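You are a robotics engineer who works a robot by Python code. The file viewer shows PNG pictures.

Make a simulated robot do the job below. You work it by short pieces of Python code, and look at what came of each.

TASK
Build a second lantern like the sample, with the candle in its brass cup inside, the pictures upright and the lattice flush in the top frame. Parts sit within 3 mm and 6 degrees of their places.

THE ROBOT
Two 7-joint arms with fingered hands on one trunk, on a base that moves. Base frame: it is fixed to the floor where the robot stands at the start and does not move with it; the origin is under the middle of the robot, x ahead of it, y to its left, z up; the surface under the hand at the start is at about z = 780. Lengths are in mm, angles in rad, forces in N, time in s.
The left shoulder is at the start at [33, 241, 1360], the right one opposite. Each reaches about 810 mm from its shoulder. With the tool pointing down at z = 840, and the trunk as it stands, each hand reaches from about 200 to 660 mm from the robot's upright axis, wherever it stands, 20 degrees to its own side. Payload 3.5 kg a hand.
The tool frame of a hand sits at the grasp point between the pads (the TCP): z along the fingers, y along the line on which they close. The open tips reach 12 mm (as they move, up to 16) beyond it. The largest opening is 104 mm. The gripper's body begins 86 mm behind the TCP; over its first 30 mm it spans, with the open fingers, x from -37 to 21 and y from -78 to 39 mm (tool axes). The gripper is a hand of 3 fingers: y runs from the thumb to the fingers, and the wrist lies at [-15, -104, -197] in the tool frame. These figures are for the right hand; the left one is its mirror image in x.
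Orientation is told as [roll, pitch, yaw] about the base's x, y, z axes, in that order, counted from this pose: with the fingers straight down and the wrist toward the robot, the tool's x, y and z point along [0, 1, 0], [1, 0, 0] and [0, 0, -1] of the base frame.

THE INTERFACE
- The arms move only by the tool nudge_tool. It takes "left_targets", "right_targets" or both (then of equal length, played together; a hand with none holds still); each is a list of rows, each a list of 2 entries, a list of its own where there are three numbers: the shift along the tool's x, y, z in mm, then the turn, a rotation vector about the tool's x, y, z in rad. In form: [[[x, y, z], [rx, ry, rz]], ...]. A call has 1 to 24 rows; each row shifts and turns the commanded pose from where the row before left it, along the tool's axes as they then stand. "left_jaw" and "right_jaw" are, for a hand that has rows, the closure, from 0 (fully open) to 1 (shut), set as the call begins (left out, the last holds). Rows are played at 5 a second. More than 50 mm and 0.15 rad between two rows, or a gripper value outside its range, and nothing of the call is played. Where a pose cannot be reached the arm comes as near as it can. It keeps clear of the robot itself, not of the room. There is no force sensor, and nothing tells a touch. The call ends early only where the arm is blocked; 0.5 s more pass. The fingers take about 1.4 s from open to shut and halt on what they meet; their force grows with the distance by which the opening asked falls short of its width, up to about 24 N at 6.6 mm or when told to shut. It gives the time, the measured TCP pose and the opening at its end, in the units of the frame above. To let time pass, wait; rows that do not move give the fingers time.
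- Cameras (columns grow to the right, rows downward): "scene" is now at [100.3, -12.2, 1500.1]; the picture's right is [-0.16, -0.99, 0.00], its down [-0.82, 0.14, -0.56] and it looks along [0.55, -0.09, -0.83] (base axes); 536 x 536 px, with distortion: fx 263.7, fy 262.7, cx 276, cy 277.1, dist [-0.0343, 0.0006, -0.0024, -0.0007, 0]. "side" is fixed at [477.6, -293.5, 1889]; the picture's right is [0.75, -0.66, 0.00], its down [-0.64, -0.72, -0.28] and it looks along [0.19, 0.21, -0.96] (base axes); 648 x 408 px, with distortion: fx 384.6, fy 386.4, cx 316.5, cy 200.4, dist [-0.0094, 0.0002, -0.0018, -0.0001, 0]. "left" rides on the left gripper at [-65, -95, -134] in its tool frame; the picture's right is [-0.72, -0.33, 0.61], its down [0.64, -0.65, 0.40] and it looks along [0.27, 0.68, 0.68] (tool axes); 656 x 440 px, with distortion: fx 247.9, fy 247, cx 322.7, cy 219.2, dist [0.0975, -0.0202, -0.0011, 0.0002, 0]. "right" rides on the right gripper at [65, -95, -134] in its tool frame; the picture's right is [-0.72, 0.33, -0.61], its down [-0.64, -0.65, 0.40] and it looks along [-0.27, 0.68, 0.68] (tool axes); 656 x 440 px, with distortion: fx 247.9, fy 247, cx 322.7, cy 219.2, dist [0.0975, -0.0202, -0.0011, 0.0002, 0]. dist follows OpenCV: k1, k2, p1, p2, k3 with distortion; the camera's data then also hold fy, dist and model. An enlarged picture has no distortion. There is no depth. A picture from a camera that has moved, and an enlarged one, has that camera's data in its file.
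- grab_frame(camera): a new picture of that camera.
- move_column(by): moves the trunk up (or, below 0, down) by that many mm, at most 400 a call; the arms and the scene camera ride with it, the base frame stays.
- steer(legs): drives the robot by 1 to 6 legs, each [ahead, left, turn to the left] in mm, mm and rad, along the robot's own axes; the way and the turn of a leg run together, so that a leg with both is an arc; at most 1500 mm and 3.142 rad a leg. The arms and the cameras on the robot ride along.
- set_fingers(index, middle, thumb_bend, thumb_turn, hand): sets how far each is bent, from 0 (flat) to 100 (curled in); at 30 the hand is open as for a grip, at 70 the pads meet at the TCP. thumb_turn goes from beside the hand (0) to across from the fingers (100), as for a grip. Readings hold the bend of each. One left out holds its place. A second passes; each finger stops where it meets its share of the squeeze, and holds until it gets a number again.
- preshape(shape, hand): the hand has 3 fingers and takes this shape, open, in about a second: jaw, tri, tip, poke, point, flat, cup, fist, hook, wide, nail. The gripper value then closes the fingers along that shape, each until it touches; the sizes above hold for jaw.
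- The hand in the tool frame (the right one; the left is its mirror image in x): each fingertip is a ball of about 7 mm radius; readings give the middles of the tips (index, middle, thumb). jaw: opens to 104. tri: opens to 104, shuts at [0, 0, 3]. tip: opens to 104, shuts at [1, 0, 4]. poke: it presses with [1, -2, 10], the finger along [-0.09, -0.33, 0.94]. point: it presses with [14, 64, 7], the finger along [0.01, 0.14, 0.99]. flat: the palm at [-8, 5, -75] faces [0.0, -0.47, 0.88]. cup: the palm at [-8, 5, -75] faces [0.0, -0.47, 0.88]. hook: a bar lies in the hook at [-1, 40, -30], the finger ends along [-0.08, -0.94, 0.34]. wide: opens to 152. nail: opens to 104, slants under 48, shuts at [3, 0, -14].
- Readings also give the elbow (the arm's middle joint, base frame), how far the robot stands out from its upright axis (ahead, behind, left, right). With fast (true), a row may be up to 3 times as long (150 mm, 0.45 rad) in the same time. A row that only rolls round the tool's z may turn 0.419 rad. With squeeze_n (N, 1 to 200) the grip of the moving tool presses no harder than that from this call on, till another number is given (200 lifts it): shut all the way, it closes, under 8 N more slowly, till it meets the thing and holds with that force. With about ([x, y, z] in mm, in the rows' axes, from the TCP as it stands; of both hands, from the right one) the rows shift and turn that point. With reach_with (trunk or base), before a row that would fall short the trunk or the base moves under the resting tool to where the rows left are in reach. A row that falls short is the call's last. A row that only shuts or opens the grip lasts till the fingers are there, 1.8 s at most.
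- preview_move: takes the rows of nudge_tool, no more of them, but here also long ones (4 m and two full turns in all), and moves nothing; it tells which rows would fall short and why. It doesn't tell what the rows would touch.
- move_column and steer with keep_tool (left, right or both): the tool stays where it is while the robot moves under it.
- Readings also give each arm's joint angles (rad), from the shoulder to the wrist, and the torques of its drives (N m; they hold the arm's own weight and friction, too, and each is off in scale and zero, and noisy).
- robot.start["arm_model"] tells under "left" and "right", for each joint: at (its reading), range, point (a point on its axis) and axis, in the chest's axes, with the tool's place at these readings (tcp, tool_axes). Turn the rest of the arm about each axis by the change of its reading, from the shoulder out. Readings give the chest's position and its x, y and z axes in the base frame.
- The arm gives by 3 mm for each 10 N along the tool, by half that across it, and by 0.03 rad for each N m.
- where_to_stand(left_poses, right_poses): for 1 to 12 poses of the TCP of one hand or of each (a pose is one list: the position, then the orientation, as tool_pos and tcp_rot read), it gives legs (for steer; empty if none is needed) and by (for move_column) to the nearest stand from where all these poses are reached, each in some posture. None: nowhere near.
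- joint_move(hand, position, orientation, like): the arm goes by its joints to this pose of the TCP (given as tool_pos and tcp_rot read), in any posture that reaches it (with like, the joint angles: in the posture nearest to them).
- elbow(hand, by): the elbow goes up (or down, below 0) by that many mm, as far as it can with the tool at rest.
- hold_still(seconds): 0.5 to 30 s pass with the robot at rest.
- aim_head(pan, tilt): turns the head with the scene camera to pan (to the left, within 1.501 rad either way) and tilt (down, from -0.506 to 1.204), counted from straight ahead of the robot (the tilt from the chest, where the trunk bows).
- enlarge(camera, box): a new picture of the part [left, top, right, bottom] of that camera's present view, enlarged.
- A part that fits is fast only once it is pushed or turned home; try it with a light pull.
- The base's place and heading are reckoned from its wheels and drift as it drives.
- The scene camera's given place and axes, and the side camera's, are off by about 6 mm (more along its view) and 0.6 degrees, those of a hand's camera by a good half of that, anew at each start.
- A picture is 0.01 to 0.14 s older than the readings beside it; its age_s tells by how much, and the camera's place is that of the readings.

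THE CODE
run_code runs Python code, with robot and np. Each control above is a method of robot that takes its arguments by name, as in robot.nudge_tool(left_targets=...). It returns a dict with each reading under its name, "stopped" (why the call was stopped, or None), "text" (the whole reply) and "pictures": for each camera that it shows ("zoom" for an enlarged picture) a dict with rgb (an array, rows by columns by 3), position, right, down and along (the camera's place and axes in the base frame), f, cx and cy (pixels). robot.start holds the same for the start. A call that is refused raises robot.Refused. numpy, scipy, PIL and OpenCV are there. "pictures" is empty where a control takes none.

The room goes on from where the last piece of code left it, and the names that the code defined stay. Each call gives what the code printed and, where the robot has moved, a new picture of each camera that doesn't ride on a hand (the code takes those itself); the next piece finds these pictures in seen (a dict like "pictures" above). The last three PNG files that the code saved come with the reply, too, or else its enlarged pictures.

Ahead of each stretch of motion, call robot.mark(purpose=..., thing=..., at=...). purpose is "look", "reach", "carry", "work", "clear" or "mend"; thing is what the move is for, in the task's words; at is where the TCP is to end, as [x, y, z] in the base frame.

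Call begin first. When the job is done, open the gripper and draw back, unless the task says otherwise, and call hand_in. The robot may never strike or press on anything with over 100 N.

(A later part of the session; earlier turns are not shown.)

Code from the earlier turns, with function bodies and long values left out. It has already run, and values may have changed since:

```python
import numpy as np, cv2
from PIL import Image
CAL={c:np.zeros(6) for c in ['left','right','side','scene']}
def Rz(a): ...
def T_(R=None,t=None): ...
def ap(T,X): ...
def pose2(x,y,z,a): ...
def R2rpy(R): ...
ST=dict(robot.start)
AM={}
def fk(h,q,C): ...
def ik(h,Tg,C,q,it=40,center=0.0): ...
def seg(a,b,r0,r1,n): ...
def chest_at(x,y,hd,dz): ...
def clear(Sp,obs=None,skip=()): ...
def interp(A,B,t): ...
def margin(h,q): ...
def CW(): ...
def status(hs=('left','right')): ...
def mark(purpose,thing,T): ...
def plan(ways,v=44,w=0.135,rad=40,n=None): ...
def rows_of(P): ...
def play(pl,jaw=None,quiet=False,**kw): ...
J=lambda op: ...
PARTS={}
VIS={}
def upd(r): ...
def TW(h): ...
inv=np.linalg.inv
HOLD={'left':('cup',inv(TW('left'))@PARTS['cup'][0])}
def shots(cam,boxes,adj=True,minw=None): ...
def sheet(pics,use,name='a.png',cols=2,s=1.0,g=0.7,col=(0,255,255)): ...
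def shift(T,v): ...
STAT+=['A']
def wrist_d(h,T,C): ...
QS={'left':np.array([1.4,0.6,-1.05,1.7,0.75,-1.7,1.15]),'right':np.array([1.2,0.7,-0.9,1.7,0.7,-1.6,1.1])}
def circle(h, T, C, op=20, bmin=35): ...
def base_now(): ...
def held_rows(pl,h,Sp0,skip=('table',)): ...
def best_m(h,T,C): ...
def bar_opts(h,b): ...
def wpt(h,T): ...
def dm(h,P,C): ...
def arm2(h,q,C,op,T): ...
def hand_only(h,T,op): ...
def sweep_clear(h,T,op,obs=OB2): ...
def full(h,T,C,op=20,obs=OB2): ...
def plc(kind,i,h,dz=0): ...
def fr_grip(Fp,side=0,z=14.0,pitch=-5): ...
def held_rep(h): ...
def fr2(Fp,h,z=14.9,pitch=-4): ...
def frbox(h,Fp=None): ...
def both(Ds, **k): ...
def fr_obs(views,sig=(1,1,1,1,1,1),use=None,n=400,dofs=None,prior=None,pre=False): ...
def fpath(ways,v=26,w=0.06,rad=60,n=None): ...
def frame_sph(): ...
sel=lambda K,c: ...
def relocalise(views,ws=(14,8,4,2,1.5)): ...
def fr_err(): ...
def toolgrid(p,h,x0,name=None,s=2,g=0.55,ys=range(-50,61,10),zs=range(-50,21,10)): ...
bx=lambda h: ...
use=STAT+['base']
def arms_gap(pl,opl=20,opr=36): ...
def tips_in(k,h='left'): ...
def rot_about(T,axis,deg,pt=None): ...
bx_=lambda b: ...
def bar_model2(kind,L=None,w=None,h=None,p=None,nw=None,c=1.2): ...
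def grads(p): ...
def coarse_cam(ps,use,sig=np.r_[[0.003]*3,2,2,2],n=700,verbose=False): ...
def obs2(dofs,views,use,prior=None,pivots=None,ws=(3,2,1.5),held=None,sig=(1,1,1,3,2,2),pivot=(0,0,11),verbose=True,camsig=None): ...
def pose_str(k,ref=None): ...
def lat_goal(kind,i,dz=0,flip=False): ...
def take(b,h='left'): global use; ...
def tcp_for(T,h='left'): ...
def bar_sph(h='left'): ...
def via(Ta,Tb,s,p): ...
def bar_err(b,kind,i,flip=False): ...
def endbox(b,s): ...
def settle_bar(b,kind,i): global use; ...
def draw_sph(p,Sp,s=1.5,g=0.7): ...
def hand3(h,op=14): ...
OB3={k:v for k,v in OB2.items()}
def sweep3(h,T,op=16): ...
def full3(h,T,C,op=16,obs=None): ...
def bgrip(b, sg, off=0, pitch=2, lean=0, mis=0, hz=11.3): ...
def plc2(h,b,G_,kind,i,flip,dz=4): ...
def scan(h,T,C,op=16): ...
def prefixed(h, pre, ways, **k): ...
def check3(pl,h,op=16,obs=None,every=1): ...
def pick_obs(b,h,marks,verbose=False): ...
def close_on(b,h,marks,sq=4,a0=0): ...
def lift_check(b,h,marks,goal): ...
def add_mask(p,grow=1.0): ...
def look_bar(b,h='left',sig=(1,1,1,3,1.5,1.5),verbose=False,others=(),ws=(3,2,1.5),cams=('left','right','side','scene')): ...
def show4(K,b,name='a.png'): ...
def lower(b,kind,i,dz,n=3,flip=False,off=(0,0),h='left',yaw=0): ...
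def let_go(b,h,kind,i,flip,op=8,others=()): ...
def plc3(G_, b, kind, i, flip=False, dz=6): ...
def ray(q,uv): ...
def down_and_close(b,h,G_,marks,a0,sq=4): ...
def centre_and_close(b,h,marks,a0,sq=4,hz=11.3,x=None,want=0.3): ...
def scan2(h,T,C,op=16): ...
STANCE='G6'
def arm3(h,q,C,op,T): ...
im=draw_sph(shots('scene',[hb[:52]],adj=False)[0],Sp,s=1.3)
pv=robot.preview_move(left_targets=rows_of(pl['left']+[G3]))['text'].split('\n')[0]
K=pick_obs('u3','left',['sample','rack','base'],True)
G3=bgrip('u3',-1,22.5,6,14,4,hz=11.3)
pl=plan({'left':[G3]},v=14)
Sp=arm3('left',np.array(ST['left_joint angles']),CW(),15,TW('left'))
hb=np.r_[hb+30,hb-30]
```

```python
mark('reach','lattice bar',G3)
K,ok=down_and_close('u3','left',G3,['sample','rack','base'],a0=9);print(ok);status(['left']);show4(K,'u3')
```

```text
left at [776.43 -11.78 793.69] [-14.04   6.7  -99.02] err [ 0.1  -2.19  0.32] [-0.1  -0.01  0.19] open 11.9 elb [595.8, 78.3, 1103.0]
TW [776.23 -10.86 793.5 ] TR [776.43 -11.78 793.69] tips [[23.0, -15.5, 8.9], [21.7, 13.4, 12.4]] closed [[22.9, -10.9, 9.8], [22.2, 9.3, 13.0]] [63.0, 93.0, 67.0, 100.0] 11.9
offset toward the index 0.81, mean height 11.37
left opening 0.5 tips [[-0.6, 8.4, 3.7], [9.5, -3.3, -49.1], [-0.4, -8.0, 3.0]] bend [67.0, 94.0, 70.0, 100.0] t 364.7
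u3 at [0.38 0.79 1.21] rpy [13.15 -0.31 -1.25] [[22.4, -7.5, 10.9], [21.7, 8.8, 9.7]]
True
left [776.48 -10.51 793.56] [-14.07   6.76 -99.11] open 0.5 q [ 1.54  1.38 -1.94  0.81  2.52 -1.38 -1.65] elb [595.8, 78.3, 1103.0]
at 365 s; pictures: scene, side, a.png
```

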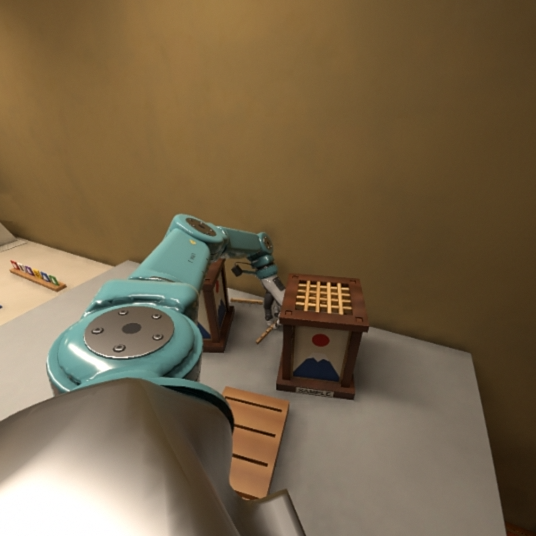

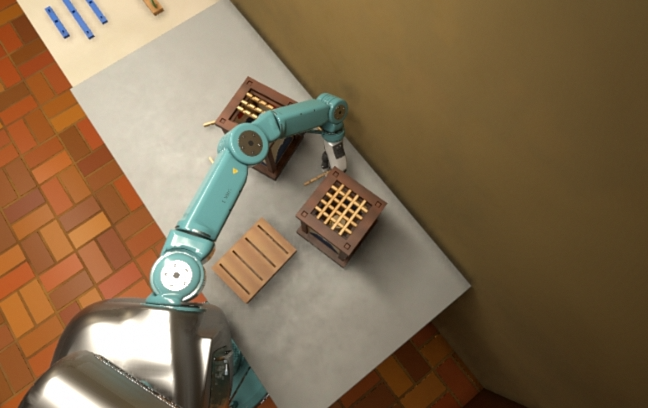

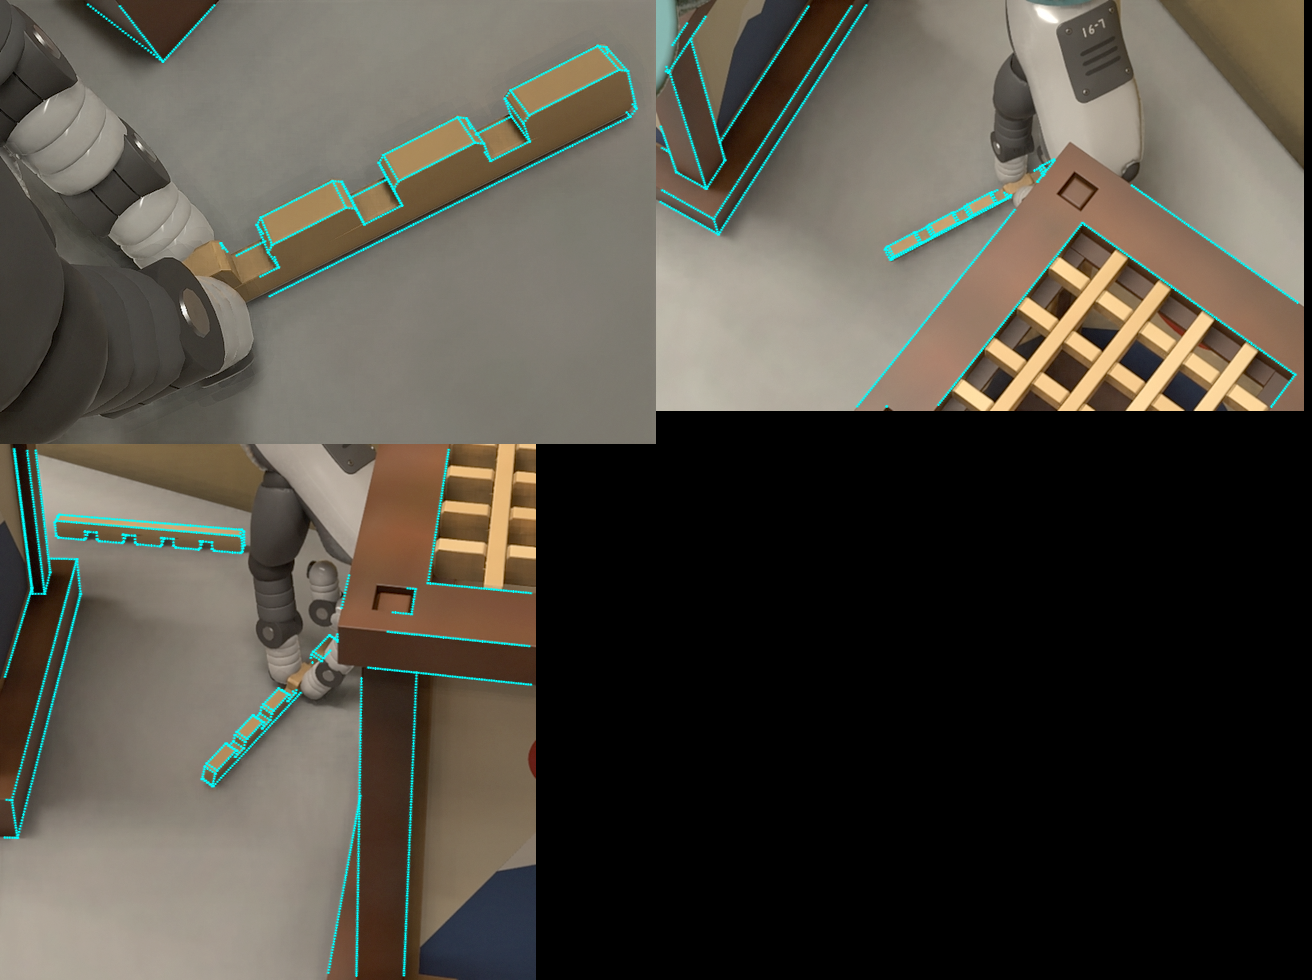

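```python
take('u3');print(list(OB3.keys()) if isinstance(OB3,dict) else len(OB3))
Tp=tcp_for(lat_goal('u',0,22),'left');print(Tp[:3,3],np.degrees(R2rpy(Tp[:3,:3])))
Tp6=tcp_for(lat_goal('u',0,6.3),'left')
T0=TW('left')
ways=[shift(T0,[0,0,150]),shift(interp(T0,Tp,0.15),[0,0,0]),shift(Tp,[0,0,30]),Tp]
ways[1][2,3]=1040
pl=prefixed('left',[shift(T0,[0,0,z]) for z in (4,14)],{'left':ways},v=40)
check3(pl,'left',8);held_rows(pl,'left',bar_sph('left'))
for dz in (0,40,80,120):
    C=CW().copy();C=chest_at(98,-172,-46,-230+dz);print(dz,scan2('left',Tp6,C,8),'|',full3('left',Tp6,C,8)[:2])
print(CW()[:3,3],chest_at(98,-172,-46,-230)[:3,3],base_now()[:3,3])
```

```text
['wall', 'sample', 'rack', 'base', 'postFL', 'postFR', 'postNR', 'postNL', 'P4', 'P3', 'P2', 'P1', 'top', 'sbody', 'sbase']
[ 659.56  194.28 1013.03] [-15.23  -6.34  21.69]
0 [776. -11. 798.] m0.37 e0.0 elb [ 593.   75. 1103.] hand (19.2, 'sbase', 11) arm (25.3, 'top', 6)
1 [776. -11. 808.] m0.42 e0.0 elb [ 591.   80. 1106.] hand (19.5, 'top', 35) arm (29.4, 'top', 6)
2 [776. -11. 825.] m0.48 e0.0 elb [ 587.   87. 1112.] hand (19.4, 'top', 35) arm (30.3, 'wall', 2)
3 [776. -11. 857.] m0.50 e0.0 elb [ 581.   97. 1120.] hand (29.6, 'sbody', 13) arm (31.4, 'wall', 0)
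4 [776. -11. 895.] m0.40 e0.0 elb [ 577.  104. 1127.] hand (23.4, 'sample', 16) arm (30.1, 'wall', 0)
5 [776.  -9. 934.] m0.31 e0.0 elb [ 573.  110. 1133.] hand (21.0, 'sample', 13) arm (31.7, 'wall', 0)
6 [771.  -2. 971.] m0.25 e0.0 elb [ 563.  122. 1136.] hand (26.2, 'sample', 12) arm (42.8, 'wall', 0)
7 [ 765.   10. 1007.] m0.20 e0.0 elb [ 551.  137. 1137.] hand (48.1, 'sample', 10) arm (61.6, 'wall', 0)
8 [ 758.   22. 1034.] m0.19 e0.0 elb [ 537.  151. 1136.] hand (71.7, 'sample', 10) arm (83.7, 'wall', 0)
9 [ 751.   35. 1040.] m0.23 e0.0 elb [ 518.  167. 1131.] hand (70.3, 'top', 0) arm (107.3, 'wall', 0)
10 [ 744.   47. 1040.] m0.30 e0.0 elb [ 497.  183. 1127.] hand (59.7, 'top', 0) arm (116.0, 'top', 16)
11 [ 736.   60. 1041.] m0.36 e0.0 elb [ 475.  197. 1123.] hand (50.6, 'top', 0) arm (124.6, 'top', 16)
12 [ 729.   72. 1041.] m0.43 e0.0 elb [ 452.  208. 1119.] hand (43.5, 'top', 0) arm (132.8, 'top', 12)
13 [ 722.   85. 1041.] m0.43 e0.0 elb [ 429.  217. 1115.] hand (39.2, 'top', 0) arm (140.9, 'top', 11)
14 [ 715.   97. 1041.] m0.36 e0.0 elb [ 407.  224. 1112.] hand (38.2, 'top', 0) arm (149.4, 'top', 10)
15 [ 708.  110. 1042.] m0.28 e0.0 elb [ 385.  228. 1109.] hand (38.2, 'top', 0) arm (157.9, 'top', 9)
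16 [ 701.  122. 1042.] m0.21 e0.0 elb [ 364.  231. 1106.] hand (38.3, 'top', 0) arm (166.0, 'top', 8)
17 [ 694.  134. 1042.] m0.14 e0.0 elb [ 344.  233. 1103.] hand (38.3, 'top', 0) arm (173.7, 'top', 7)
18 [ 687.  147. 1042.] m0.08 e0.0 elb [ 326.  233. 1100.] hand (38.4, 'top', 0) arm (180.9, 'top', 6)
19 [ 679.  159. 1042.] m0.03 e0.0 elb [ 309.  232. 1096.] hand (38.5, 'top', 0) arm (187.2, 'top', 6)
20 [ 672.  172. 1043.] m0.00 e0.0 elb [ 305.  228. 1073.] hand (38.6, 'top', 0) arm (186.2, 'top', 6)
21 [ 665.  184. 1043.] m0.00 e0.0 elb [ 312.  220. 1042.] hand (38.6, 'top', 0) arm (181.0, 'top', 7)
22 [ 660.  194. 1030.] m0.00 e0.0 elb [ 325.  205. 1002.] hand (26.0, 'top', 0) arm (164.1, 'top', 7)
23 [ 660.  194. 1013.] m0.00 e0.0 elb [343. 188. 971.] hand (8.8, 'top', 0) arm (144.4, 'top', 7)
43:sbase 43:sbase 45:sbase 58:sbody 58:sbody 59:sbody 56:sample 66:sample 75:top 73:top 68:top 55:top 45:top 39:top 37:top 36:top 35:top 35:top 35:top 35:top 36:top 37:top 26:top 9:top
0 d342 1351:0.0/160 1311:0.1/160 1260:0.2/160 1205:0.1/133 | (np.float64(1.359895848829424), 'm0.20(j2) b238 c160(top,2) d342 ez1242')
40 d336 1399:0.1/161 1374:0.1/161 1334:0.2/160 1285:0.2/160 | (np.float64(1.3238749777344232), 'm0.19(j2) b238 c160(top,2) d336 ez1285')
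80 d336  | (np.float64(-0.25865630435183584), 'm-0.04(j2) b187 c160(top,2) d336 ez1377')
120 d341 1366:0.0/158 1373:0.0/158 1384:0.1/159 | (np.float64(0.5624419351500851), 'm0.08(j2) b208 c160(top,2) d341 ez1391')
[ 139.86 -219.68 1136.26] [ 157.05 -233.14 1131.  ] [  96.21 -171.74    0.05]
at 365 s; pictures: none, as the robot has not moved
```

```python
R=rows_of(pl['left']);r=robot.preview_move(left_targets=R);print(r['text'])
C=CW()
for m,j,b,q,el in circle('left',Tp6,C,8): 
    if m>0: print('%.2f'%m,j,round(b),q.round(2),el.round())
print([a['range'] for a in robot.start['arm_model']['left']['joints']] if 'joints' in robot.start['arm_model']['left'] else robot.start['arm_model']['left'].keys())
```

```text
every row is in reach
left fingertips at the last pose, as now bent (base frame): [[668.0, 201.0, 1010.0], [642.0, 216.0, 1056.0], [652.0, 195.0, 1008.0]]
0.01 2 233 [-0.27  2.55 -1.85  2.1   1.79  1.13  1.32] [ 517.    2. 1358.]
0.04 2 232 [-0.36  2.53 -1.85  2.1   1.83  1.21  1.34] [ 534.   -8. 1346.]
0.06 2 231 [-0.46  2.51 -1.85  2.1   1.86  1.29  1.37] [ 549.  -17. 1333.]
0.08 2 231 [-0.55  2.49 -1.85  2.1   1.89  1.37  1.39] [ 563.  -24. 1318.]
0.10 2 230 [-0.64  2.47 -1.84  2.1   1.93  1.44  1.42] [ 576.  -31. 1302.]
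0.12 2 231 [-0.73  2.45 -1.83  2.1   1.97  1.52  1.45] [ 588.  -36. 1285.]
0.14 2 232 [-0.83  2.43 -1.82  2.1   2.01  1.59  1.48] [ 598.  -41. 1267.]
0.15 2 233 [-0.92  2.41 -1.8   2.1   2.05  1.66  1.51] [ 607.  -44. 1249.]
0.14 1 235 [-1.01  2.4  -1.79  2.1   2.09  1.73  1.55] [ 614.  -47. 1230.]
0.05 1 237 [-1.11  2.38 -1.77  2.1   2.13  1.79  1.59] [ 620.  -48. 1211.]
dict_keys(['at', 'range', 'point', 'axis', 'slides', 'tcp', 'tool_axes'])
at 365 s; pictures: scene, side
```

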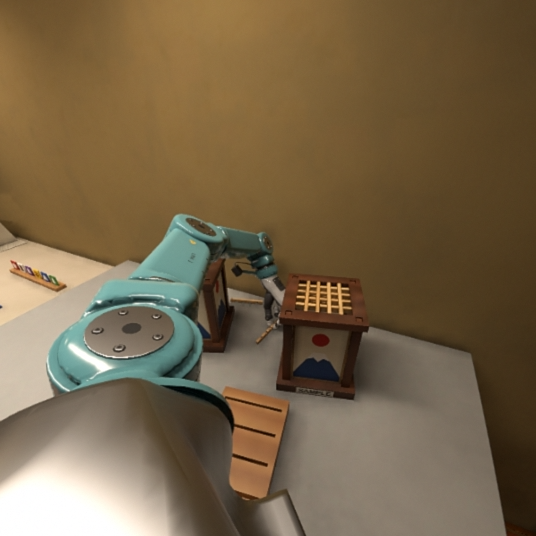

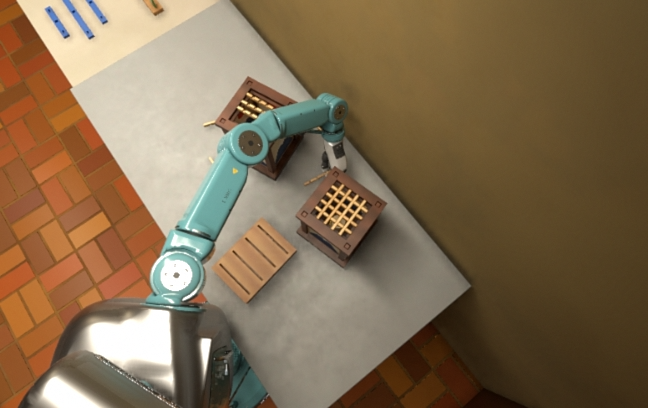

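```python
print(AM['left']['lim'].T, QS['left'])
def qpath(pl,h,C=None,q=None,every=3):
    C=CW() if C is None else C;q=np.array(ST[h+'_joint angles']) if q is None else q
    for i,T in enumerate(pl[h][1:]):
        q,e=ik(h,T,C,q,it=14,center=0.03)
        if i%every==0 or i==len(pl[h])-2: print(i,T[:3,3].round(),q.round(2),'m%.2f e%.1f'%(margin(h,q),e),fk(h,q,C)[1][3].round())
    return q
q=qpath(pl,'left')
Q0=QS['left'].copy();QS['left']=q.copy()
for dz in (0,40,80,120,160):
    C=chest_at(96,-172,-46,-230+dz);C[:3,3]+=CW()[:3,3]-chest_at(96,-172,-46,-230)[:3,3]
    o=[x for x in circle('left',Tp6,C,8) if x[0]>0]
    print(dz,' '.join('%d:%.2f(j%d)'%(x[4][2],x[0],x[1]) for x in sorted(o,key=lambda x:x[4][2])[::2]))
QS['left']=Q0
```

```text
[[-1.15 -0.4  -2.57  0.03 -2.86 -2.01 -3.  ]
 [ 2.97  2.57  2.57  2.51  2.86  2.01  3.  ]] [ 1.4   0.6  -1.05  1.7   0.75 -1.7   1.15]
0 [776. -11. 798.] [ 1.52  1.38 -1.9   0.81  2.49 -1.39 -1.64] m0.37 e0.0 [ 593.   75. 1103.]
3 [776. -11. 857.] [ 1.63  1.48 -1.75  0.93  2.3  -1.51 -1.48] m0.50 e0.0 [ 581.   97. 1120.]
6 [771.  -2. 971.] [ 1.87  1.58 -1.52  1.04  2.08 -1.76 -1.19] m0.25 e0.0 [ 563.  122. 1136.]
9 [ 751.   35. 1040.] [ 1.97  1.79 -1.32  1.25  1.97 -1.78 -0.78] m0.23 e0.0 [ 518.  167. 1131.]
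12 [ 729.   72. 1041.] [ 1.95  2.05 -1.29  1.5   1.94 -1.58 -0.48] m0.43 e0.0 [ 452.  208. 1119.]
15 [ 708.  110. 1042.] [ 1.94  2.28 -1.26  1.7   1.84 -1.41 -0.18] m0.28 e0.0 [ 385.  228. 1109.]
18 [ 687.  147. 1042.] [ 1.95  2.48 -1.25  1.88  1.69 -1.3   0.15] m0.08 e0.0 [ 326.  233. 1100.]
21 [ 665.  184. 1043.] [ 2.2   2.56 -1.2   2.03  1.36 -1.49  0.48] m0.00 e0.0 [ 312.  220. 1042.]
23 [ 660.  194. 1013.] [ 2.55  2.57 -1.26  2.09  1.11 -1.7   0.44] m0.00 e0.0 [343. 188. 971.]
0 934:0.04(j1) 952:0.01(j2)
40 
80 
120 1286:0.01(j2) 1312:0.03(j2) 1332:0.06(j2) 1347:0.07(j2) 1358:0.09(j2) 1368:0.10(j2)
160 1259:0.02(j2) 1290:0.06(j2) 1314:0.10(j2) 1334:0.13(j2) 1350:0.16(j2) 1364:0.19(j2) 1376:0.21(j2)
at 365 s; pictures: none, as the robot has not moved
```

```python
Q0=QS['left'].copy()
def best_here(h,T,C,seeds,op=8):
    out=None
    for s in seeds:
        QS[h]=np.array(s);r=full3(h,T,C,op)
        if out is None or r[0]>out[0]: out=r
    QS[h]=Q0.copy();return out
def chest2(x,y,hd,dz):
    C=chest_at(x,y,hd,dz);C[:3,3]+=Rz(np.radians(hd))@np.array([-14*min(1,-dz/230),0,3]) if dz<0 else 0;return C
Gd2=bgrip('d2',1,0,3,14,6)
Td2=plc3(Gd2,'d2','d',1,True)
print(Gd2[:3,3],np.degrees(R2rpy(Gd2[:3,:3])),Td2[:3,3],np.degrees(R2rpy(Td2[:3,:3])))
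sA=[1.95,2.2,-1.25,1.8,1.6,-1.4,0.1];sB=[1.6,1.5,-1.8,0.9,2.3,-1.5,-1.5]
for hd in (-46,-38,-30,-22):
  for dz in (-230,-150,-80):
    C=chest2(96,-172,hd,dz)
    print(hd,dz,'| u3',best_here('left',Tp6,C,[sA])[1],'| d2',best_here('left',Gd2,C,[sB],14)[1],'| d2 plc',best_here('left',Td2,C,[sA,sB])[1])
```

```text
[862.22 111.71 793.43] [13.93  1.46 18.39] [702.33 171.41 998.18] [ 13.93   1.46 -65.49]
-46 -230 | u3 m0.05(j1) b193 c110(top,8) d339 ez932 | d2 m0.56(j2) b276 c31(top,3) d482 ez1197 | d2 plc m0.28(j2) b241 c106(top,9) d441 ez1052
-46 -150 | u3 m-0.02(j2) b191 c159(top,2) d336 ez1375 | d2 m0.37(j3) b289 c23(top,4) d520 ez1175 | d2 plc m0.22(j2) b231 c162(top,0) d436 ez1290
-46 -80 | u3 m0.18(j7) b227 c159(top,2) d349 ez1397 | d2 m0.48(j3) b259 c30(top,3) d561 ez1184 | d2 plc m0.34(j2) b251 c162(top,0) d445 ez1313
-38 -230 | u3 m0.10(j1) b206 c123(top,8) d324 ez949 | d2 m0.09(j3) b288 c8(top,5) d491 ez1127 | d2 plc m0.42(j2) b264 c126(top,8) d431 ez1079
-38 -150 | u3 m0.13(j2) b226 c159(top,2) d325 ez1382 | d2 m0.37(j3) b268 c21(top,4) d531 ez1163 | d2 plc m0.41(j2) b263 c164(top,0) d430 ez1219
-38 -80 | u3 m0.35(j2) b255 c159(top,2) d343 ez1389 | d2 d574 | d2 plc m0.46(j2) b268 c164(top,0) d442 ez1230
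-30 -230 | u3 m0.27(j2) b239 c161(top,3) d316 ez1062 | d2 m0.67(j6) b153 c19(top,0) d506 ez918 | d2 plc m0.61(j2) b285 c153(top,6) d428 ez1108
-30 -150 | u3 m0.33(j2) b250 c160(top,2) d322 ez1257 | d2 m0.30(j3) b240 c21(top,5) d548 ez1153 | d2 plc m0.62(j2) b286 c165(top,0) d431 ez1172
-30 -80 | u3 m0.43(j4) b266 c160(top,2) d344 ez1265 | d2 d592 | d2 plc m0.46(j3) b289 c165(top,0) d446 ez1231
-22 -230 | u3 m0.33(j4) b261 c158(top,4) d318 ez1049 | d2 m0.57(j2) b139 c19(top,0) d528 ez941 | d2 plc m0.77(j6) b297 c157(top,6) d433 ez1125
-22 -150 | u3 m0.37(j4) b256 c162(top,2) d328 ez1100 | d2 m0.30(j3) b205 c20(top,5) d570 ez1132 | d2 plc m0.73(j3) b298 c165(top,0) d440 ez1197
-22 -80 | u3 m0.47(j3) b282 c160(top,2) d353 ez1243 | d2 d615 | d2 plc m0.54(j3) b297 c164(top,0) d458 ez1272
at 365 s; pictures: none, as the robot has not moved
```

```python
def scan3(h,T,C,seed,op=14):
    QS[h]=np.array(seed);o=circle(h,T,C,op);QS[h]=Q0.copy();nh=len(hand3(h));o=sorted([x for x in o if x[0]>0.03],key=lambda x:x[3][2])
    return 'd%d '%wrist_d(h,T,C)+' '.join('%d:%.1f/%d'%(x[4][2],x[0],clear(arm3(h,x[3],C,op,T)[nh:],OB3)[0]) for x in o[::2])
for (x,y,hd,dz) in [(96,-172,-30,-230),(96,-172,-30,-190),(96,-172,-30,-150),(96,-172,-46,-230),(96,-172,-46,-150),(90,-230,-25,-200),(90,-230,-25,-150),(85,-270,-20,-200)]:
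    C=chest2(x,y,hd,dz)
    print(x,y,hd,dz,'\n  d2',scan3('left',Gd2,C,sB),'\n  u3',scan3('left',Tp6,C,sA,8))
```

```text
96 -172 -30 -230 
  d2 d506 1135:0.1/12 1121:0.3/8 1108:0.5/4 1096:0.7/0 1090:0.9/-7 1078:0.9/-11 1065:0.9/-16 1051:0.8/-20 1036:0.8/-26 1019:0.7/-35 1000:0.7/-45 979:0.6/-41 960:0.6/-32 943:0.6/-20 930:0.6/-7 921:0.6/7 918:0.7/19 
  u3 d316 971:0.1/134 998:0.2/145 1029:0.3/155 1062:0.3/161 1098:0.3/163 1117:0.2/162 1156:0.2/162 1195:0.2/162 1235:0.1/161 1273:0.1/161 1306:0.0/160
96 -172 -30 -190 
  d2 d526 1154:0.1/19 1141:0.3/15 1128:0.5/10 1122:0.8/4 1109:1.0/0 1097:1.0/-4 1083:0.9/-9 1069:0.9/-14 1054:0.9/-20 1037:0.8/-28 1020:0.8/-36 1002:0.8/-41 986:0.7/-31 973:0.7/-19 964:0.8/-6 959:0.8/7 
  u3 d316 990:0.1/143 1020:0.2/152 1054:0.2/159 1090:0.2/163 1127:0.3/162 1146:0.3/162 1184:0.3/161 1221:0.3/161 1257:0.2/160 1289:0.2/160 1316:0.2/159 1335:0.2/159 1348:0.1/158 1358:0.1/158 1365:0.1/158 1372:0.1/159 1377:0.1/159 1382:0.1/160
96 -172 -30 -150 
  d2 d548 1163:0.1/24 1153:0.3/21 1142:0.5/17 1136:0.8/11 1125:0.9/7 1113:0.9/2 1100:0.9/-1 1087:0.9/-6 1074:0.9/-12 1060:0.9/-17 1046:0.9/-24 1032:0.9/-28 1021:0.9/-22 1013:0.9/-11 1007:0.8/0 1006:0.8/12 
  u3 d322 1010:0.0/150 1042:0.1/157 1078:0.2/162 1115:0.2/163 1153:0.3/162 1171:0.3/161 1207:0.3/161 1241:0.3/160 1272:0.3/160 1300:0.3/159 1323:0.3/159 1341:0.3/158 1356:0.3/158 1368:0.3/158 1378:0.2/158 1387:0.2/159 1395:0.1/160
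96 -172 -46 -230 
  d2 d482 1098:0.1/-3 1108:0.2/0 1114:0.4/3 1119:0.5/5 1124:0.7/6 1127:0.9/7 1129:0.9/9 1133:0.9/10 1137:0.9/11 1142:0.9/13 1148:0.9/15 1209:0.2/24 1212:0.3/26 1213:0.3/28 1161:0.8/20 1208:0.5/31 1203:0.5/32 1197:0.6/31 1189:0.6/29 
  u3 d339 932:0.0/110
96 -172 -46 -150 
  d2 d520 1184:0.1/25 1178:0.3/23 1173:0.5/22 1169:0.7/21 1167:1.0/19 1162:1.1/18 1158:1.1/16 1153:1.1/15 1147:1.1/12 1139:1.1/10 1128:1.1/6 1113:1.1/0 1093:1.0/-6 1069:0.9/-16 1045:0.9/-26 1023:0.9/-30 1004:0.8/-18 
  u3 d336 
90 -230 -25 -200 
  d2 d547 1136:0.1/21 1125:0.3/17 1113:0.5/13 1107:0.8/6 1095:0.9/1 1083:0.9/-3 1070:0.9/-9 1056:0.9/-15 1042:0.9/-23 1028:0.9/-29 1014:0.9/-26 1001:0.8/-18 990:0.8/-8 981:0.8/2 977:0.9/14 976:0.8/19 
  u3 d360 1003:0.1/149 1031:0.3/157 1061:0.3/161 1092:0.4/164 1125:0.4/163 1141:0.4/163 1174:0.4/163 1207:0.4/162 1241:0.3/162 1274:0.3/162 1305:0.2/161 1330:0.2/160 1343:0.2/160 1349:0.2/159 1352:0.2/158 1354:0.2/158 1355:0.2/158 1356:0.2/158
90 -230 -25 -150 
  d2 d573 1135:0.1/28 1129:0.3/25 1126:0.5/21 1119:0.5/18 1112:0.5/15 1104:0.5/11 1096:0.5/8 1088:0.5/4 1080:0.5/0 1072:0.5/-1 1064:0.5/-1 1058:0.5/0 1053:0.5/5 1050:0.5/11 1048:0.5/18 
  u3 d366 1030:0.1/156 1061:0.2/161 1094:0.3/164 1127:0.3/164 1161:0.4/163 1177:0.4/162 1208:0.4/162 1238:0.4/162 1266:0.4/161 1292:0.4/160 1314:0.4/160 1332:0.4/159 1344:0.4/159 1353:0.4/158 1360:0.3/158 1365:0.3/158 1370:0.3/159 1374:0.2/159
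85 -270 -20 -200 
  d2 d572 1114:0.1/26 1107:0.3/24 1100:0.4/20 1096:0.6/15 1088:0.6/10 1080:0.6/6 1071:0.6/0 1062:0.6/-3 1053:0.6/-5 1044:0.6/-6 1036:0.6/-3 1029:0.6/1 1024:0.6/8 1020:0.6/15 1018:0.6/19 1019:0.6/19 
  u3 d393 1029:0.1/157 1055:0.3/161 1081:0.5/163 1107:0.5/164 1133:0.5/164 1146:0.5/164 1171:0.5/163 1198:0.5/163 1225:0.5/163 1252:0.4/163 1280:0.4/163 1306:0.3/163 1323:0.3/164 1332:0.3/164 1336:0.3/162 1339:0.3/161 1341:0.1/160
at 365 s; pictures: none, as the robot has not moved
```

```python
Tq=tcp_for(lat_goal('u',0,22,True),'left');Tq6=tcp_for(lat_goal('u',0,6.3,True),'left');print(Tq6[:3,3],np.degrees(R2rpy(Tq6[:3,:3])))
sC=[1.9,1.5,-1.5,1.0,2.1,-1.7,-2.2]
for dz in (-230,-190,-150,-100):
    C=chest2(96,-172,-46,dz);print(dz,scan3('left',Tq6,C,sC,8))
ways=[shift(T0,[0,0,150]),shift(interp(T0,Tq,0.15),[0,0,0]),shift(Tq,[0,0,20]),Tq];ways[1][2,3]=1030
plf=prefixed('left',[shift(T0,[0,0,z]) for z in (4,14)],{'left':ways},v=40)
qpath(plf,'left',every=2);print(robot.preview_move(left_targets=rows_of(plf['left']))['text'])
```

```text
[676.37 150.66 997.33] [ -15.23   -6.34 -158.31]
-230 d527 1269:0.0/67 1259:0.1/68
-190 d529 1286:0.1/67 1276:0.1/68 1261:0.1/69
-150 d534 1300:0.1/67 1290:0.2/69 1276:0.1/70 1268:0.1/70
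-100 d545 
0 [776. -11. 798.] [ 1.52  1.38 -1.9   0.81  2.49 -1.39 -1.64] m0.37 e0.0 [ 593.   75. 1103.]
2 [776. -11. 825.] [ 1.56  1.43 -1.8   0.87  2.39 -1.44 -1.56] m0.48 e0.0 [ 587.   87. 1112.]
4 [776. -11. 898.] [ 1.72  1.51 -1.67  0.97  2.2  -1.61 -1.4 ] m0.40 e0.0 [ 577.  105. 1127.]
6 [771.  -2. 975.] [ 1.87  1.51 -1.53  0.95  2.06 -1.87 -1.32] m0.14 e0.0 [ 576.  105. 1139.]
8 [ 751.   30. 1030.] [ 2.97  1.37 -2.57  0.85  2.32 -2.01 -1.59] m0.00 e88.1 [ 574.   97. 1195.]
10 [ 726.   70. 1031.] [ 2.97  1.52 -2.57  0.99  2.01 -2.01 -1.65] m0.00 e75.9 [ 568.  115. 1152.]
12 [ 701.  111. 1032.] [ 2.97  1.51 -2.57  1.09  1.92 -2.01 -1.81] m0.00 e133.3 [ 569.  114. 1154.]
14 [ 678.  148. 1029.] [ 2.97  1.55 -2.57  1.13  1.76 -2.01 -2.04] m0.00 e180.7 [ 567.  117. 1145.]
15 [ 676.  151. 1013.] [ 2.97  1.58 -2.57  1.14  1.71 -2.01 -2.08] m0.00 e177.4 [ 565.  120. 1135.]
left hand would fall short: row 9, 10, 11, 12, 13, 14, 15 (row 9: joint 6 at its end (1 is at the shoulder); short by 26.0 mm and 0.122 rad; another posture of the arm reaches the last pose; with reach_with the robot looks for a place from which the rows are in reach)
left fingertips at the last pose, as now bent (base frame): [[666.0, 154.0, 1010.0], [692.0, 139.0, 1057.0], [683.0, 159.0, 1009.0]]
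at 365 s; pictures: scene, side
```

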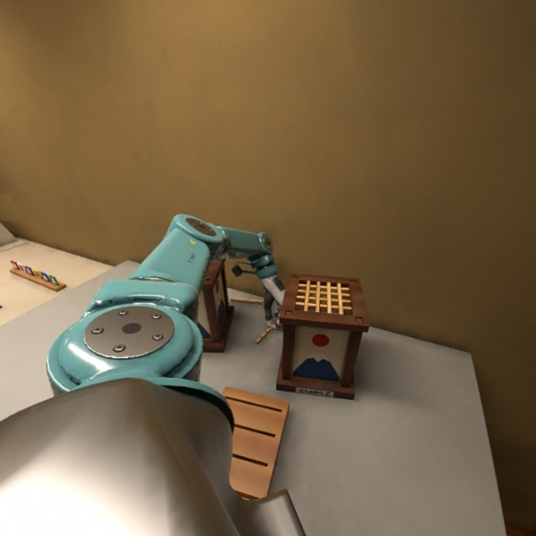

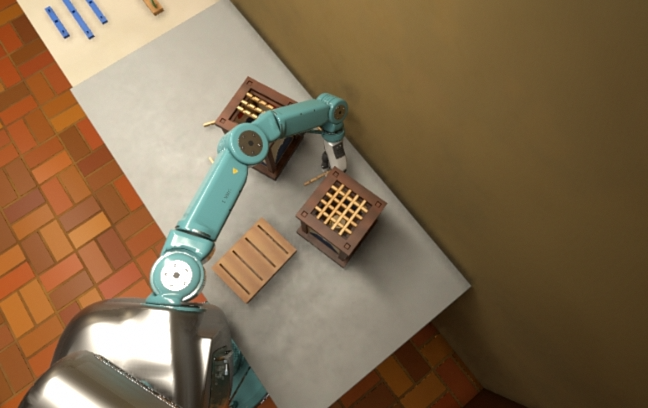

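```python
B0=base_now();ax=B0[:3,3].copy();ax[2]=0
Rt=T_(None,ax)@pose2(0,0,0,17)@T_(None,-ax)
Tpre=inv(Rt)@shift(Tp,[0,0,28]);print(Tpre[:3,3],np.degrees(R2rpy(Tpre[:3,:3])))
w1=shift(T0,[0,0,150]);w2=interp(T0,Tpre,0.25);w2[2,3]=1032
pl=prefixed('left',[shift(T0,[0,0,z]) for z in (4,14)],{'left':[w1,w2,Tpre]},v=40)
check3(pl,'left',8);held_rows(pl,'left',bar_sph('left'));q=qpath(pl,'left',every=4)
print(robot.preview_move(left_targets=rows_of(pl['left']))['text'])
print({k:ST[k] for k in ST if 'stand' in k or 'out' in k})
```

```text
[ 741.95   13.58 1041.03] [-15.23  -6.34   4.69]
0 [776. -11. 798.] m0.37 e0.0 elb [ 593.   75. 1103.] hand (19.2, 'sbase', 11) arm (25.3, 'top', 6)
1 [776. -11. 808.] m0.42 e0.0 elb [ 591.   80. 1106.] hand (19.5, 'top', 35) arm (29.4, 'top', 6)
2 [776. -11. 825.] m0.47 e0.0 elb [ 587.   87. 1112.] hand (19.4, 'top', 35) arm (30.3, 'wall', 2)
3 [776. -11. 857.] m0.50 e0.0 elb [ 581.   97. 1120.] hand (29.6, 'sbody', 13) arm (31.4, 'wall', 0)
4 [776. -11. 895.] m0.41 e0.0 elb [ 577.  104. 1127.] hand (23.7, 'sample', 16) arm (30.1, 'wall', 0)
5 [776. -10. 932.] m0.32 e0.0 elb [ 573.  109. 1132.] hand (20.7, 'sample', 13) arm (31.1, 'wall', 0)
6 [774.  -9. 967.] m0.29 e0.0 elb [ 564.  122. 1136.] hand (22.8, 'sample', 12) arm (42.4, 'wall', 0)
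7 [772.  -7. 992.] m0.30 e0.0 elb [ 552.  136. 1136.] hand (32.3, 'sample', 11) arm (58.0, 'wall', 0)
8 [ 769.   -6. 1016.] m0.31 e0.0 elb [ 541.  147. 1136.] hand (43.9, 'sample', 10) arm (74.7, 'wall', 0)
9 [ 767.   -4. 1030.] m0.36 e0.0 elb [ 529.  158. 1134.] hand (54.5, 'sample', 9) arm (92.3, 'wall', 0)
10 [ 764.   -2. 1033.] m0.44 e0.0 elb [ 514.  171. 1131.] hand (57.6, 'sample', 9) arm (110.8, 'wall', 0)
11 [ 762.   -0. 1034.] m0.52 e0.0 elb [ 497.  183. 1128.] hand (59.7, 'sample', 9) arm (116.7, 'top', 16)
12 [ 760.    1. 1035.] m0.60 e0.0 elb [ 481.  193. 1126.] hand (61.9, 'sample', 9) arm (123.3, 'top', 16)
13 [ 757.    3. 1036.] m0.56 e0.0 elb [ 465.  202. 1124.] hand (64.2, 'sample', 9) arm (131.2, 'top', 13)
14 [ 755.    5. 1037.] m0.51 e0.0 elb [ 450.  209. 1124.] hand (66.8, 'sample', 9) arm (137.9, 'top', 12)
15 [ 752.    6. 1037.] m0.46 e0.0 elb [ 436.  215. 1125.] hand (69.4, 'sample', 9) arm (145.3, 'top', 12)
16 [ 750.    8. 1038.] m0.41 e0.0 elb [ 423.  219. 1126.] hand (72.2, 'sample', 9) arm (152.9, 'top', 11)
17 [ 748.   10. 1039.] m0.37 e0.0 elb [ 411.  223. 1129.] hand (75.0, 'sample', 9) arm (160.7, 'top', 10)
18 [ 745.   11. 1040.] m0.34 e0.0 elb [ 402.  225. 1133.] hand (78.0, 'sample', 9) arm (167.9, 'top', 10)
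19 [ 743.   13. 1041.] m0.32 e0.0 elb [ 397.  227. 1135.] hand (78.9, 'sample', 0) arm (173.3, 'top', 9)
20 [ 742.   14. 1041.] m0.32 e0.0 elb [ 395.  227. 1136.] hand (79.3, 'sample', 0) arm (175.7, 'top', 9)
43:sbase 43:sbase 45:sbase 58:sbody 58:sbody 58:sbody 50:sample 47:sample 49:sample 49:sample 44:sample 39:sample 36:sample 33:sample 31:sample 31:sample 31:sample 33:sample 34:sample 36:sample 36:sample
0 [776. -11. 798.] [ 1.52  1.38 -1.9   0.81  2.49 -1.39 -1.64] m0.37 e0.0 [ 593.   75. 1103.]
4 [776. -11. 895.] [ 1.71  1.51 -1.68  0.97  2.21 -1.6  -1.4 ] m0.41 e0.0 [ 577.  104. 1127.]
8 [ 769.   -6. 1016.] [ 1.93  1.69 -1.41  1.2   2.02 -1.69 -0.85] m0.31 e0.0 [ 541.  147. 1136.]
12 [ 760.    1. 1035.] [ 1.92  1.94 -1.34  1.56  1.92 -1.41 -0.32] m0.60 e0.0 [ 481.  193. 1126.]
16 [ 750.    8. 1038.] [ 1.86  2.15 -1.31  1.91  1.66 -1.16  0.3 ] m0.41 e0.0 [ 423.  219. 1126.]
20 [ 742.   14. 1041.] [ 1.79  2.25 -1.28  2.15  1.33 -1.14  0.92] m0.32 e0.0 [ 395.  227. 1136.]
every row is in reach
left fingertips at the last pose, as now bent (base frame): [[753.0, 19.0, 1038.0], [733.0, 40.0, 1085.0], [736.0, 18.0, 1037.0]]
{'stands out': [477.0, 240.0, 769.0, 602.0], "left joints allow a turn about the tool's z of": [0.175, -4.014], "right joints allow a turn about the tool's z of": [1.92, -3.84]}
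at 365 s; pictures: scene, side
```

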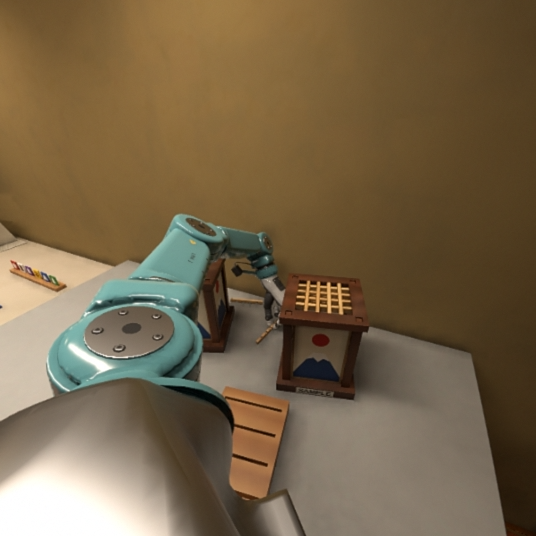

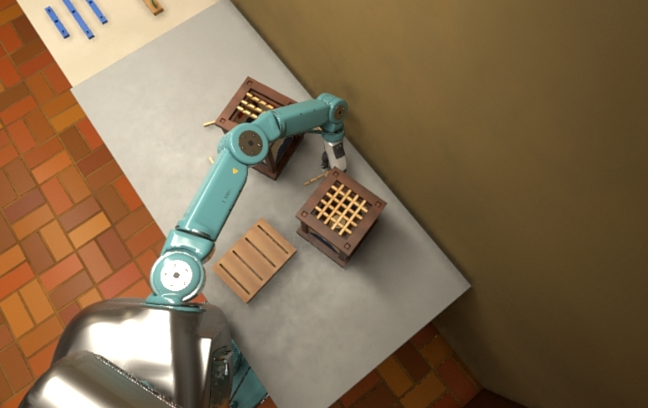

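```python
K=lift_check('u3','left',['sample','rack','base'],lat_goal('u',0,6.3))
ok=PARTS['u3'][0][2,3]>786
if ok:
    T0=TW('left');Tp=tcp_for(lat_goal('u',0,22),'left');Tpre=inv(Rt)@shift(Tp,[0,0,28])
    w1=shift(T0,[0,0,138]);w2=interp(T0,Tpre,0.25);w2[2,3]=1032
    pl=plan({'left':[w1,w2,Tpre]},v=40);held_rows(pl,'left',bar_sph('left'))
    play(pl);status(['left'])
p=robot.grab_frame(camera='left')['pictures']['left']
from PIL import Image
Image.fromarray(p['rgb']).save('a.png')
```

```text
left at [776.03 -11.68 806.89] [-13.93   6.7  -99.02] err [-0.45 -1.17  1.33] [-0.08 -0.13  0.07] open 0.1 elb [591.6, 82.8, 1106.7]
u3 at [753.88  -5.23 791.69] rpy [  8.32  -0.36 -12.43] [[22.3, -6.9, 10.1], [22.3, 8.5, 10.4]] change in hand [-0.03 -1.64  0.27] [-4.82  0.04  0.44] 0.1
43:sbase 57:sbody 57:sbody 57:sbody 49:sample 46:sample 48:sample 48:sample 44:sample 40:sample 36:sample 34:sample 32:sample 32:sample 32:sample 33:sample 35:sample 36:sample 36:sample
left at [ 741.16   12.81 1041.19] [-15.08  -1.83   4.06] err [-0.44 -0.8   0.22] [-0.16 -0.31 -0.17] open 0.7 elb [428.1, 214.9, 1087.5]
left [ 741.16   12.81 1041.19] [-15.08  -1.83   4.06] open 0.7 q [ 2.11  2.15 -1.39  2.09  1.31 -1.43  0.84] elb [428.1, 214.9, 1087.5]
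at 370 s; pictures: scene, side, a.png
```

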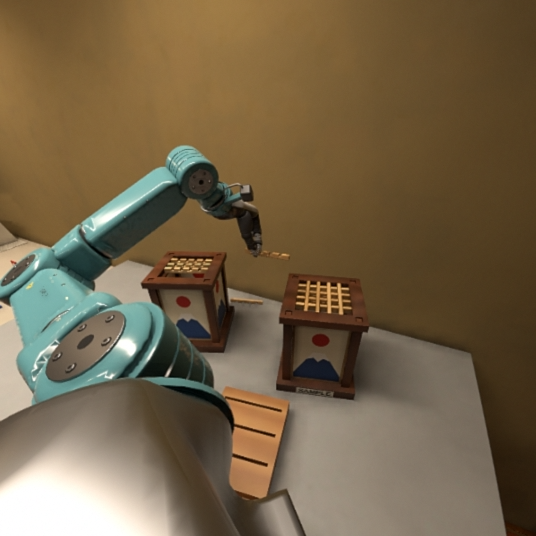

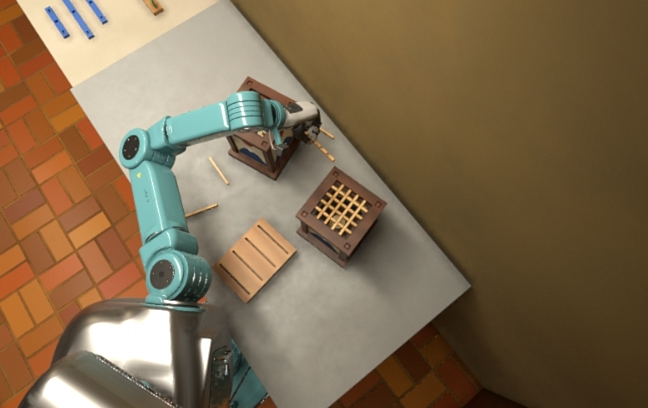

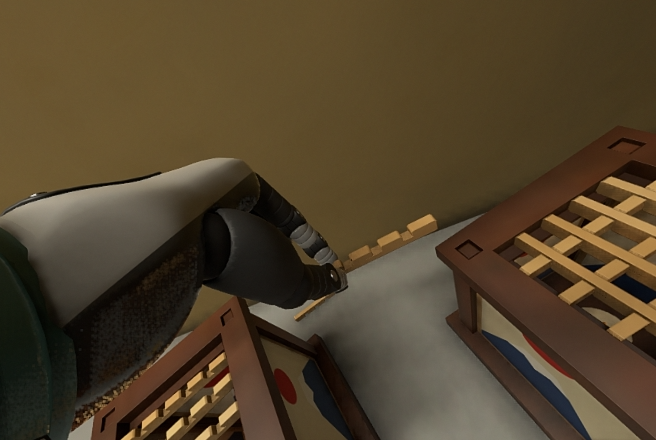

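```python
mark('carry','lattice bar',tcp_for(lat_goal('u',0,6.3),'left'))
r=upd(robot.steer(legs=[[0,0,float(np.radians(17))]]));print(r['stopped'],ST['robot x, y, heading'])
CAL['G7']=CAL[STANCE].copy();STANCE='G7'
r=upd(robot.aim_head(pan=1.05,tilt=0.5))
status()
```

```text
None [100.3, -171.3, -0.502]
left [ 660.06  195.6  1041.67] [-15.02  -1.77  21.13] open 0.7 q [ 2.11  2.15 -1.39  2.08  1.32 -1.43  0.84] elb [299.1, 299.6, 1090.9]
right [ 315.15 -661.16  891.9 ] [ -0.07  -0.17 -32.67] open 8.0 q [ 0.46  1.3  -0.34  2.42  0.82 -1.35  0.98] elb [-33.2, -702.8, 1052.6]
at 372 s; pictures: scene, side
```

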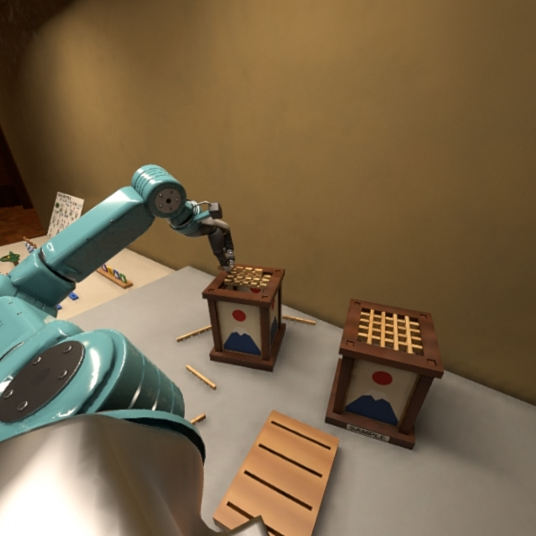

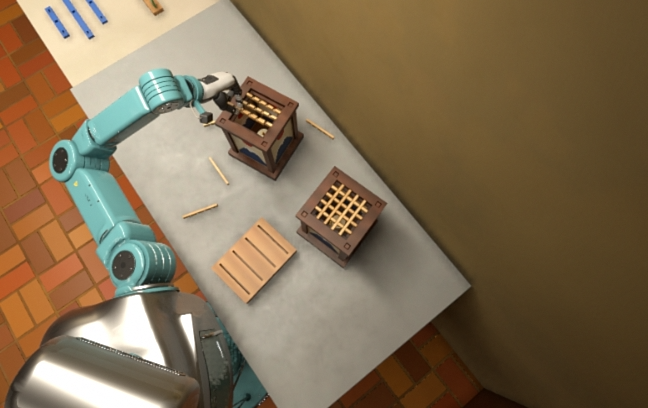

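```python
Ks=relocalise({'left':['frame','sample','rack'],'scene':['frame','base','sample','rack']},ws=(14,8,4,2,1.5))
print(CAL[STANCE])
PARTS['u3'][0]=TW('left')@HOLD['left'][1]
K=look_bar('u3','left',ws=(5,3,2,1.5),others=('u1',));bar_err('u3','u',0);bar_err('u1','u',1);print(tips_in('u3'));print(pose_str('frame'));show4(K,'u3')
```

```text
le:1342/1473(0.30) le:549/627(0.26)
  left adj [-0.   -0.03 -0.1 ] [ 0.82 -0.64  0.3 ] sd [0.43 0.28 0.27 0.08 0.11 0.09]
  sc:1470/1546(0.31) sc:1129/1159(0.26) sc:877/897(0.17) sc:375/469(0.14)
  scene adj [-0.   -0.01 -0.  ] [ 0.3  -0.2  -0.12] sd [0.21 0.22 0.16 0.16 0.13 0.07]
left [ 0.03 -0.04 -0.18] [ 0.37 -0.32  2.51] sd [0.15 0.12 0.16]
right [-0.23  0.21 -0.07] [ 0.41 -1.99 -0.71] sd [0.16 0.16 0.17]
scene [-0.07 -0.28 -0.12] [ 0.36  7.97 -4.66] sd [0.18 0.19 0.2 ]
G7 [-0.    0.01 -0.7 ] [-2.16  2.79  0.08] rms [0.06 0.07 0.06 0.62 0.66 0.63]
[-0.    0.   -0.01 -2.16  2.79  0.08]
u3 vs slot: bottom centre [ 3.21 -0.87 50.51] rpy [-1.67 -0.48 -0.29] ends [[-50.39, -0.59, 50.07], [56.8, -1.14, 50.96]]
u1 vs slot: bottom centre [-0.16  0.2   0.  ] rpy [ 0.    0.   -0.21] ends [[-53.75, 0.39, 0.0], [53.44, 0.0, 0.0]]
[[22.4, -6.8, 10.4], [22.2, 8.6, 11.1]]
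frame at [699.46 182.66 973.85] rpy [-0.04  0.   17.97]
at 372 s; pictures: a.png
```

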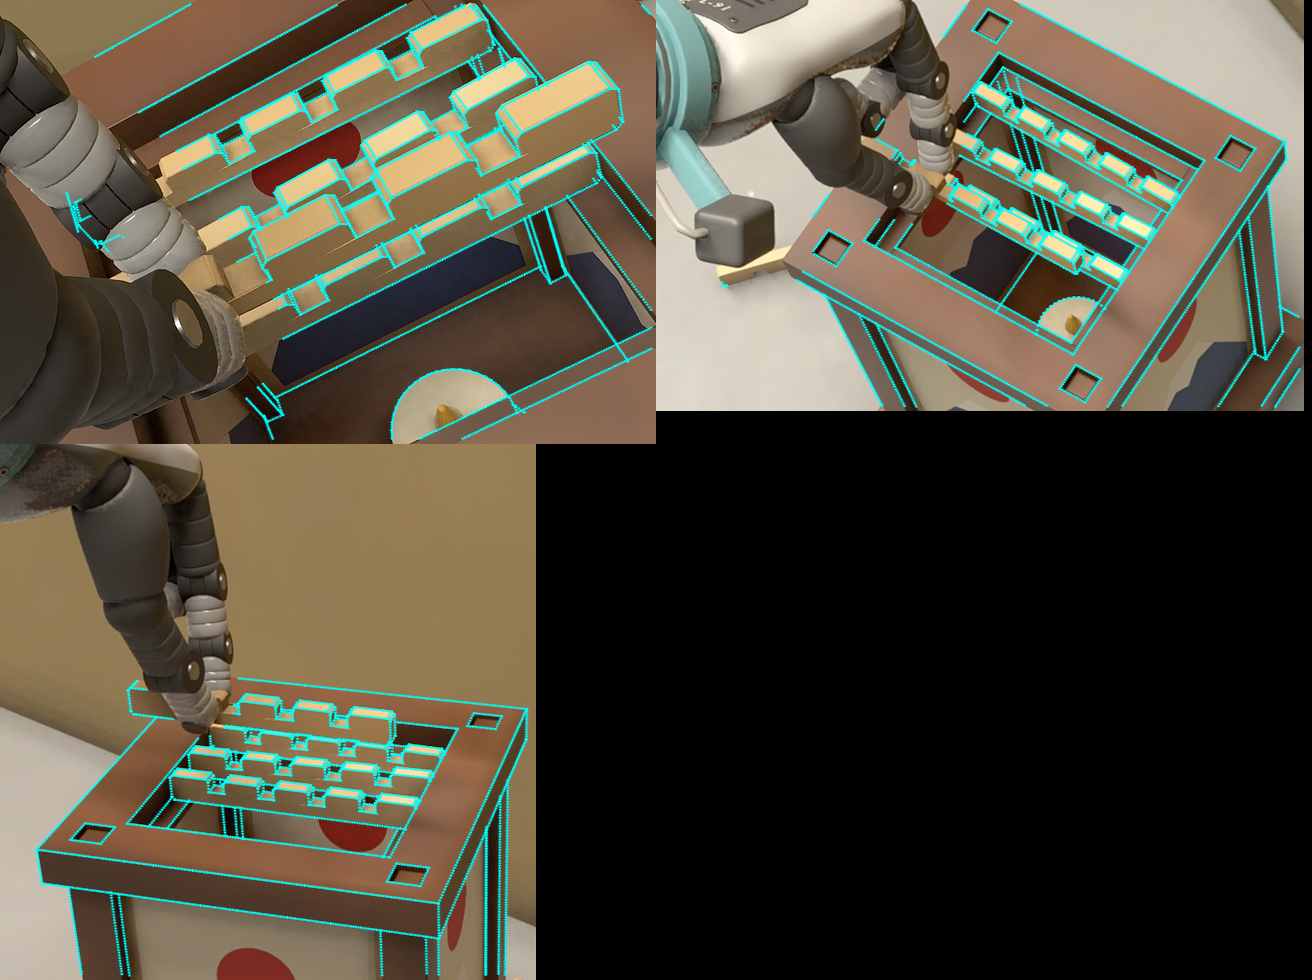

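```python
lower('u3','u',0,14,n=3)
K=look_bar('u3','left',others=('u1',));bar_err('u3','u',0);print(tips_in('u3'));status(['left']);show4(K,'u3')
```

```text
left at [ 660.6   192.43 1005.49] [-15.24  -0.05  21.76] err [ 1.45 -1.77  0.01] [0.23 0.03 0.26] open 0.7 elb [290.2, 295.6, 1084.9]
u3 vs slot: bottom centre [-0.12  0.   14.54] rpy [-0.38 -0.21  0.16] ends [[-53.71, -0.15, 14.34], [53.48, 0.16, 14.73]]
[[22.3, -6.7, 10.1], [22.2, 8.7, 10.9]]
left [ 659.09  193.97 1005.86] [-15.36   0.15  21.64] open 0.7 q [ 2.09  2.19 -1.5   2.1   1.28 -1.33  0.87] elb [290.2, 295.6, 1084.9]
at 373 s; pictures: scene, side, a.png
```

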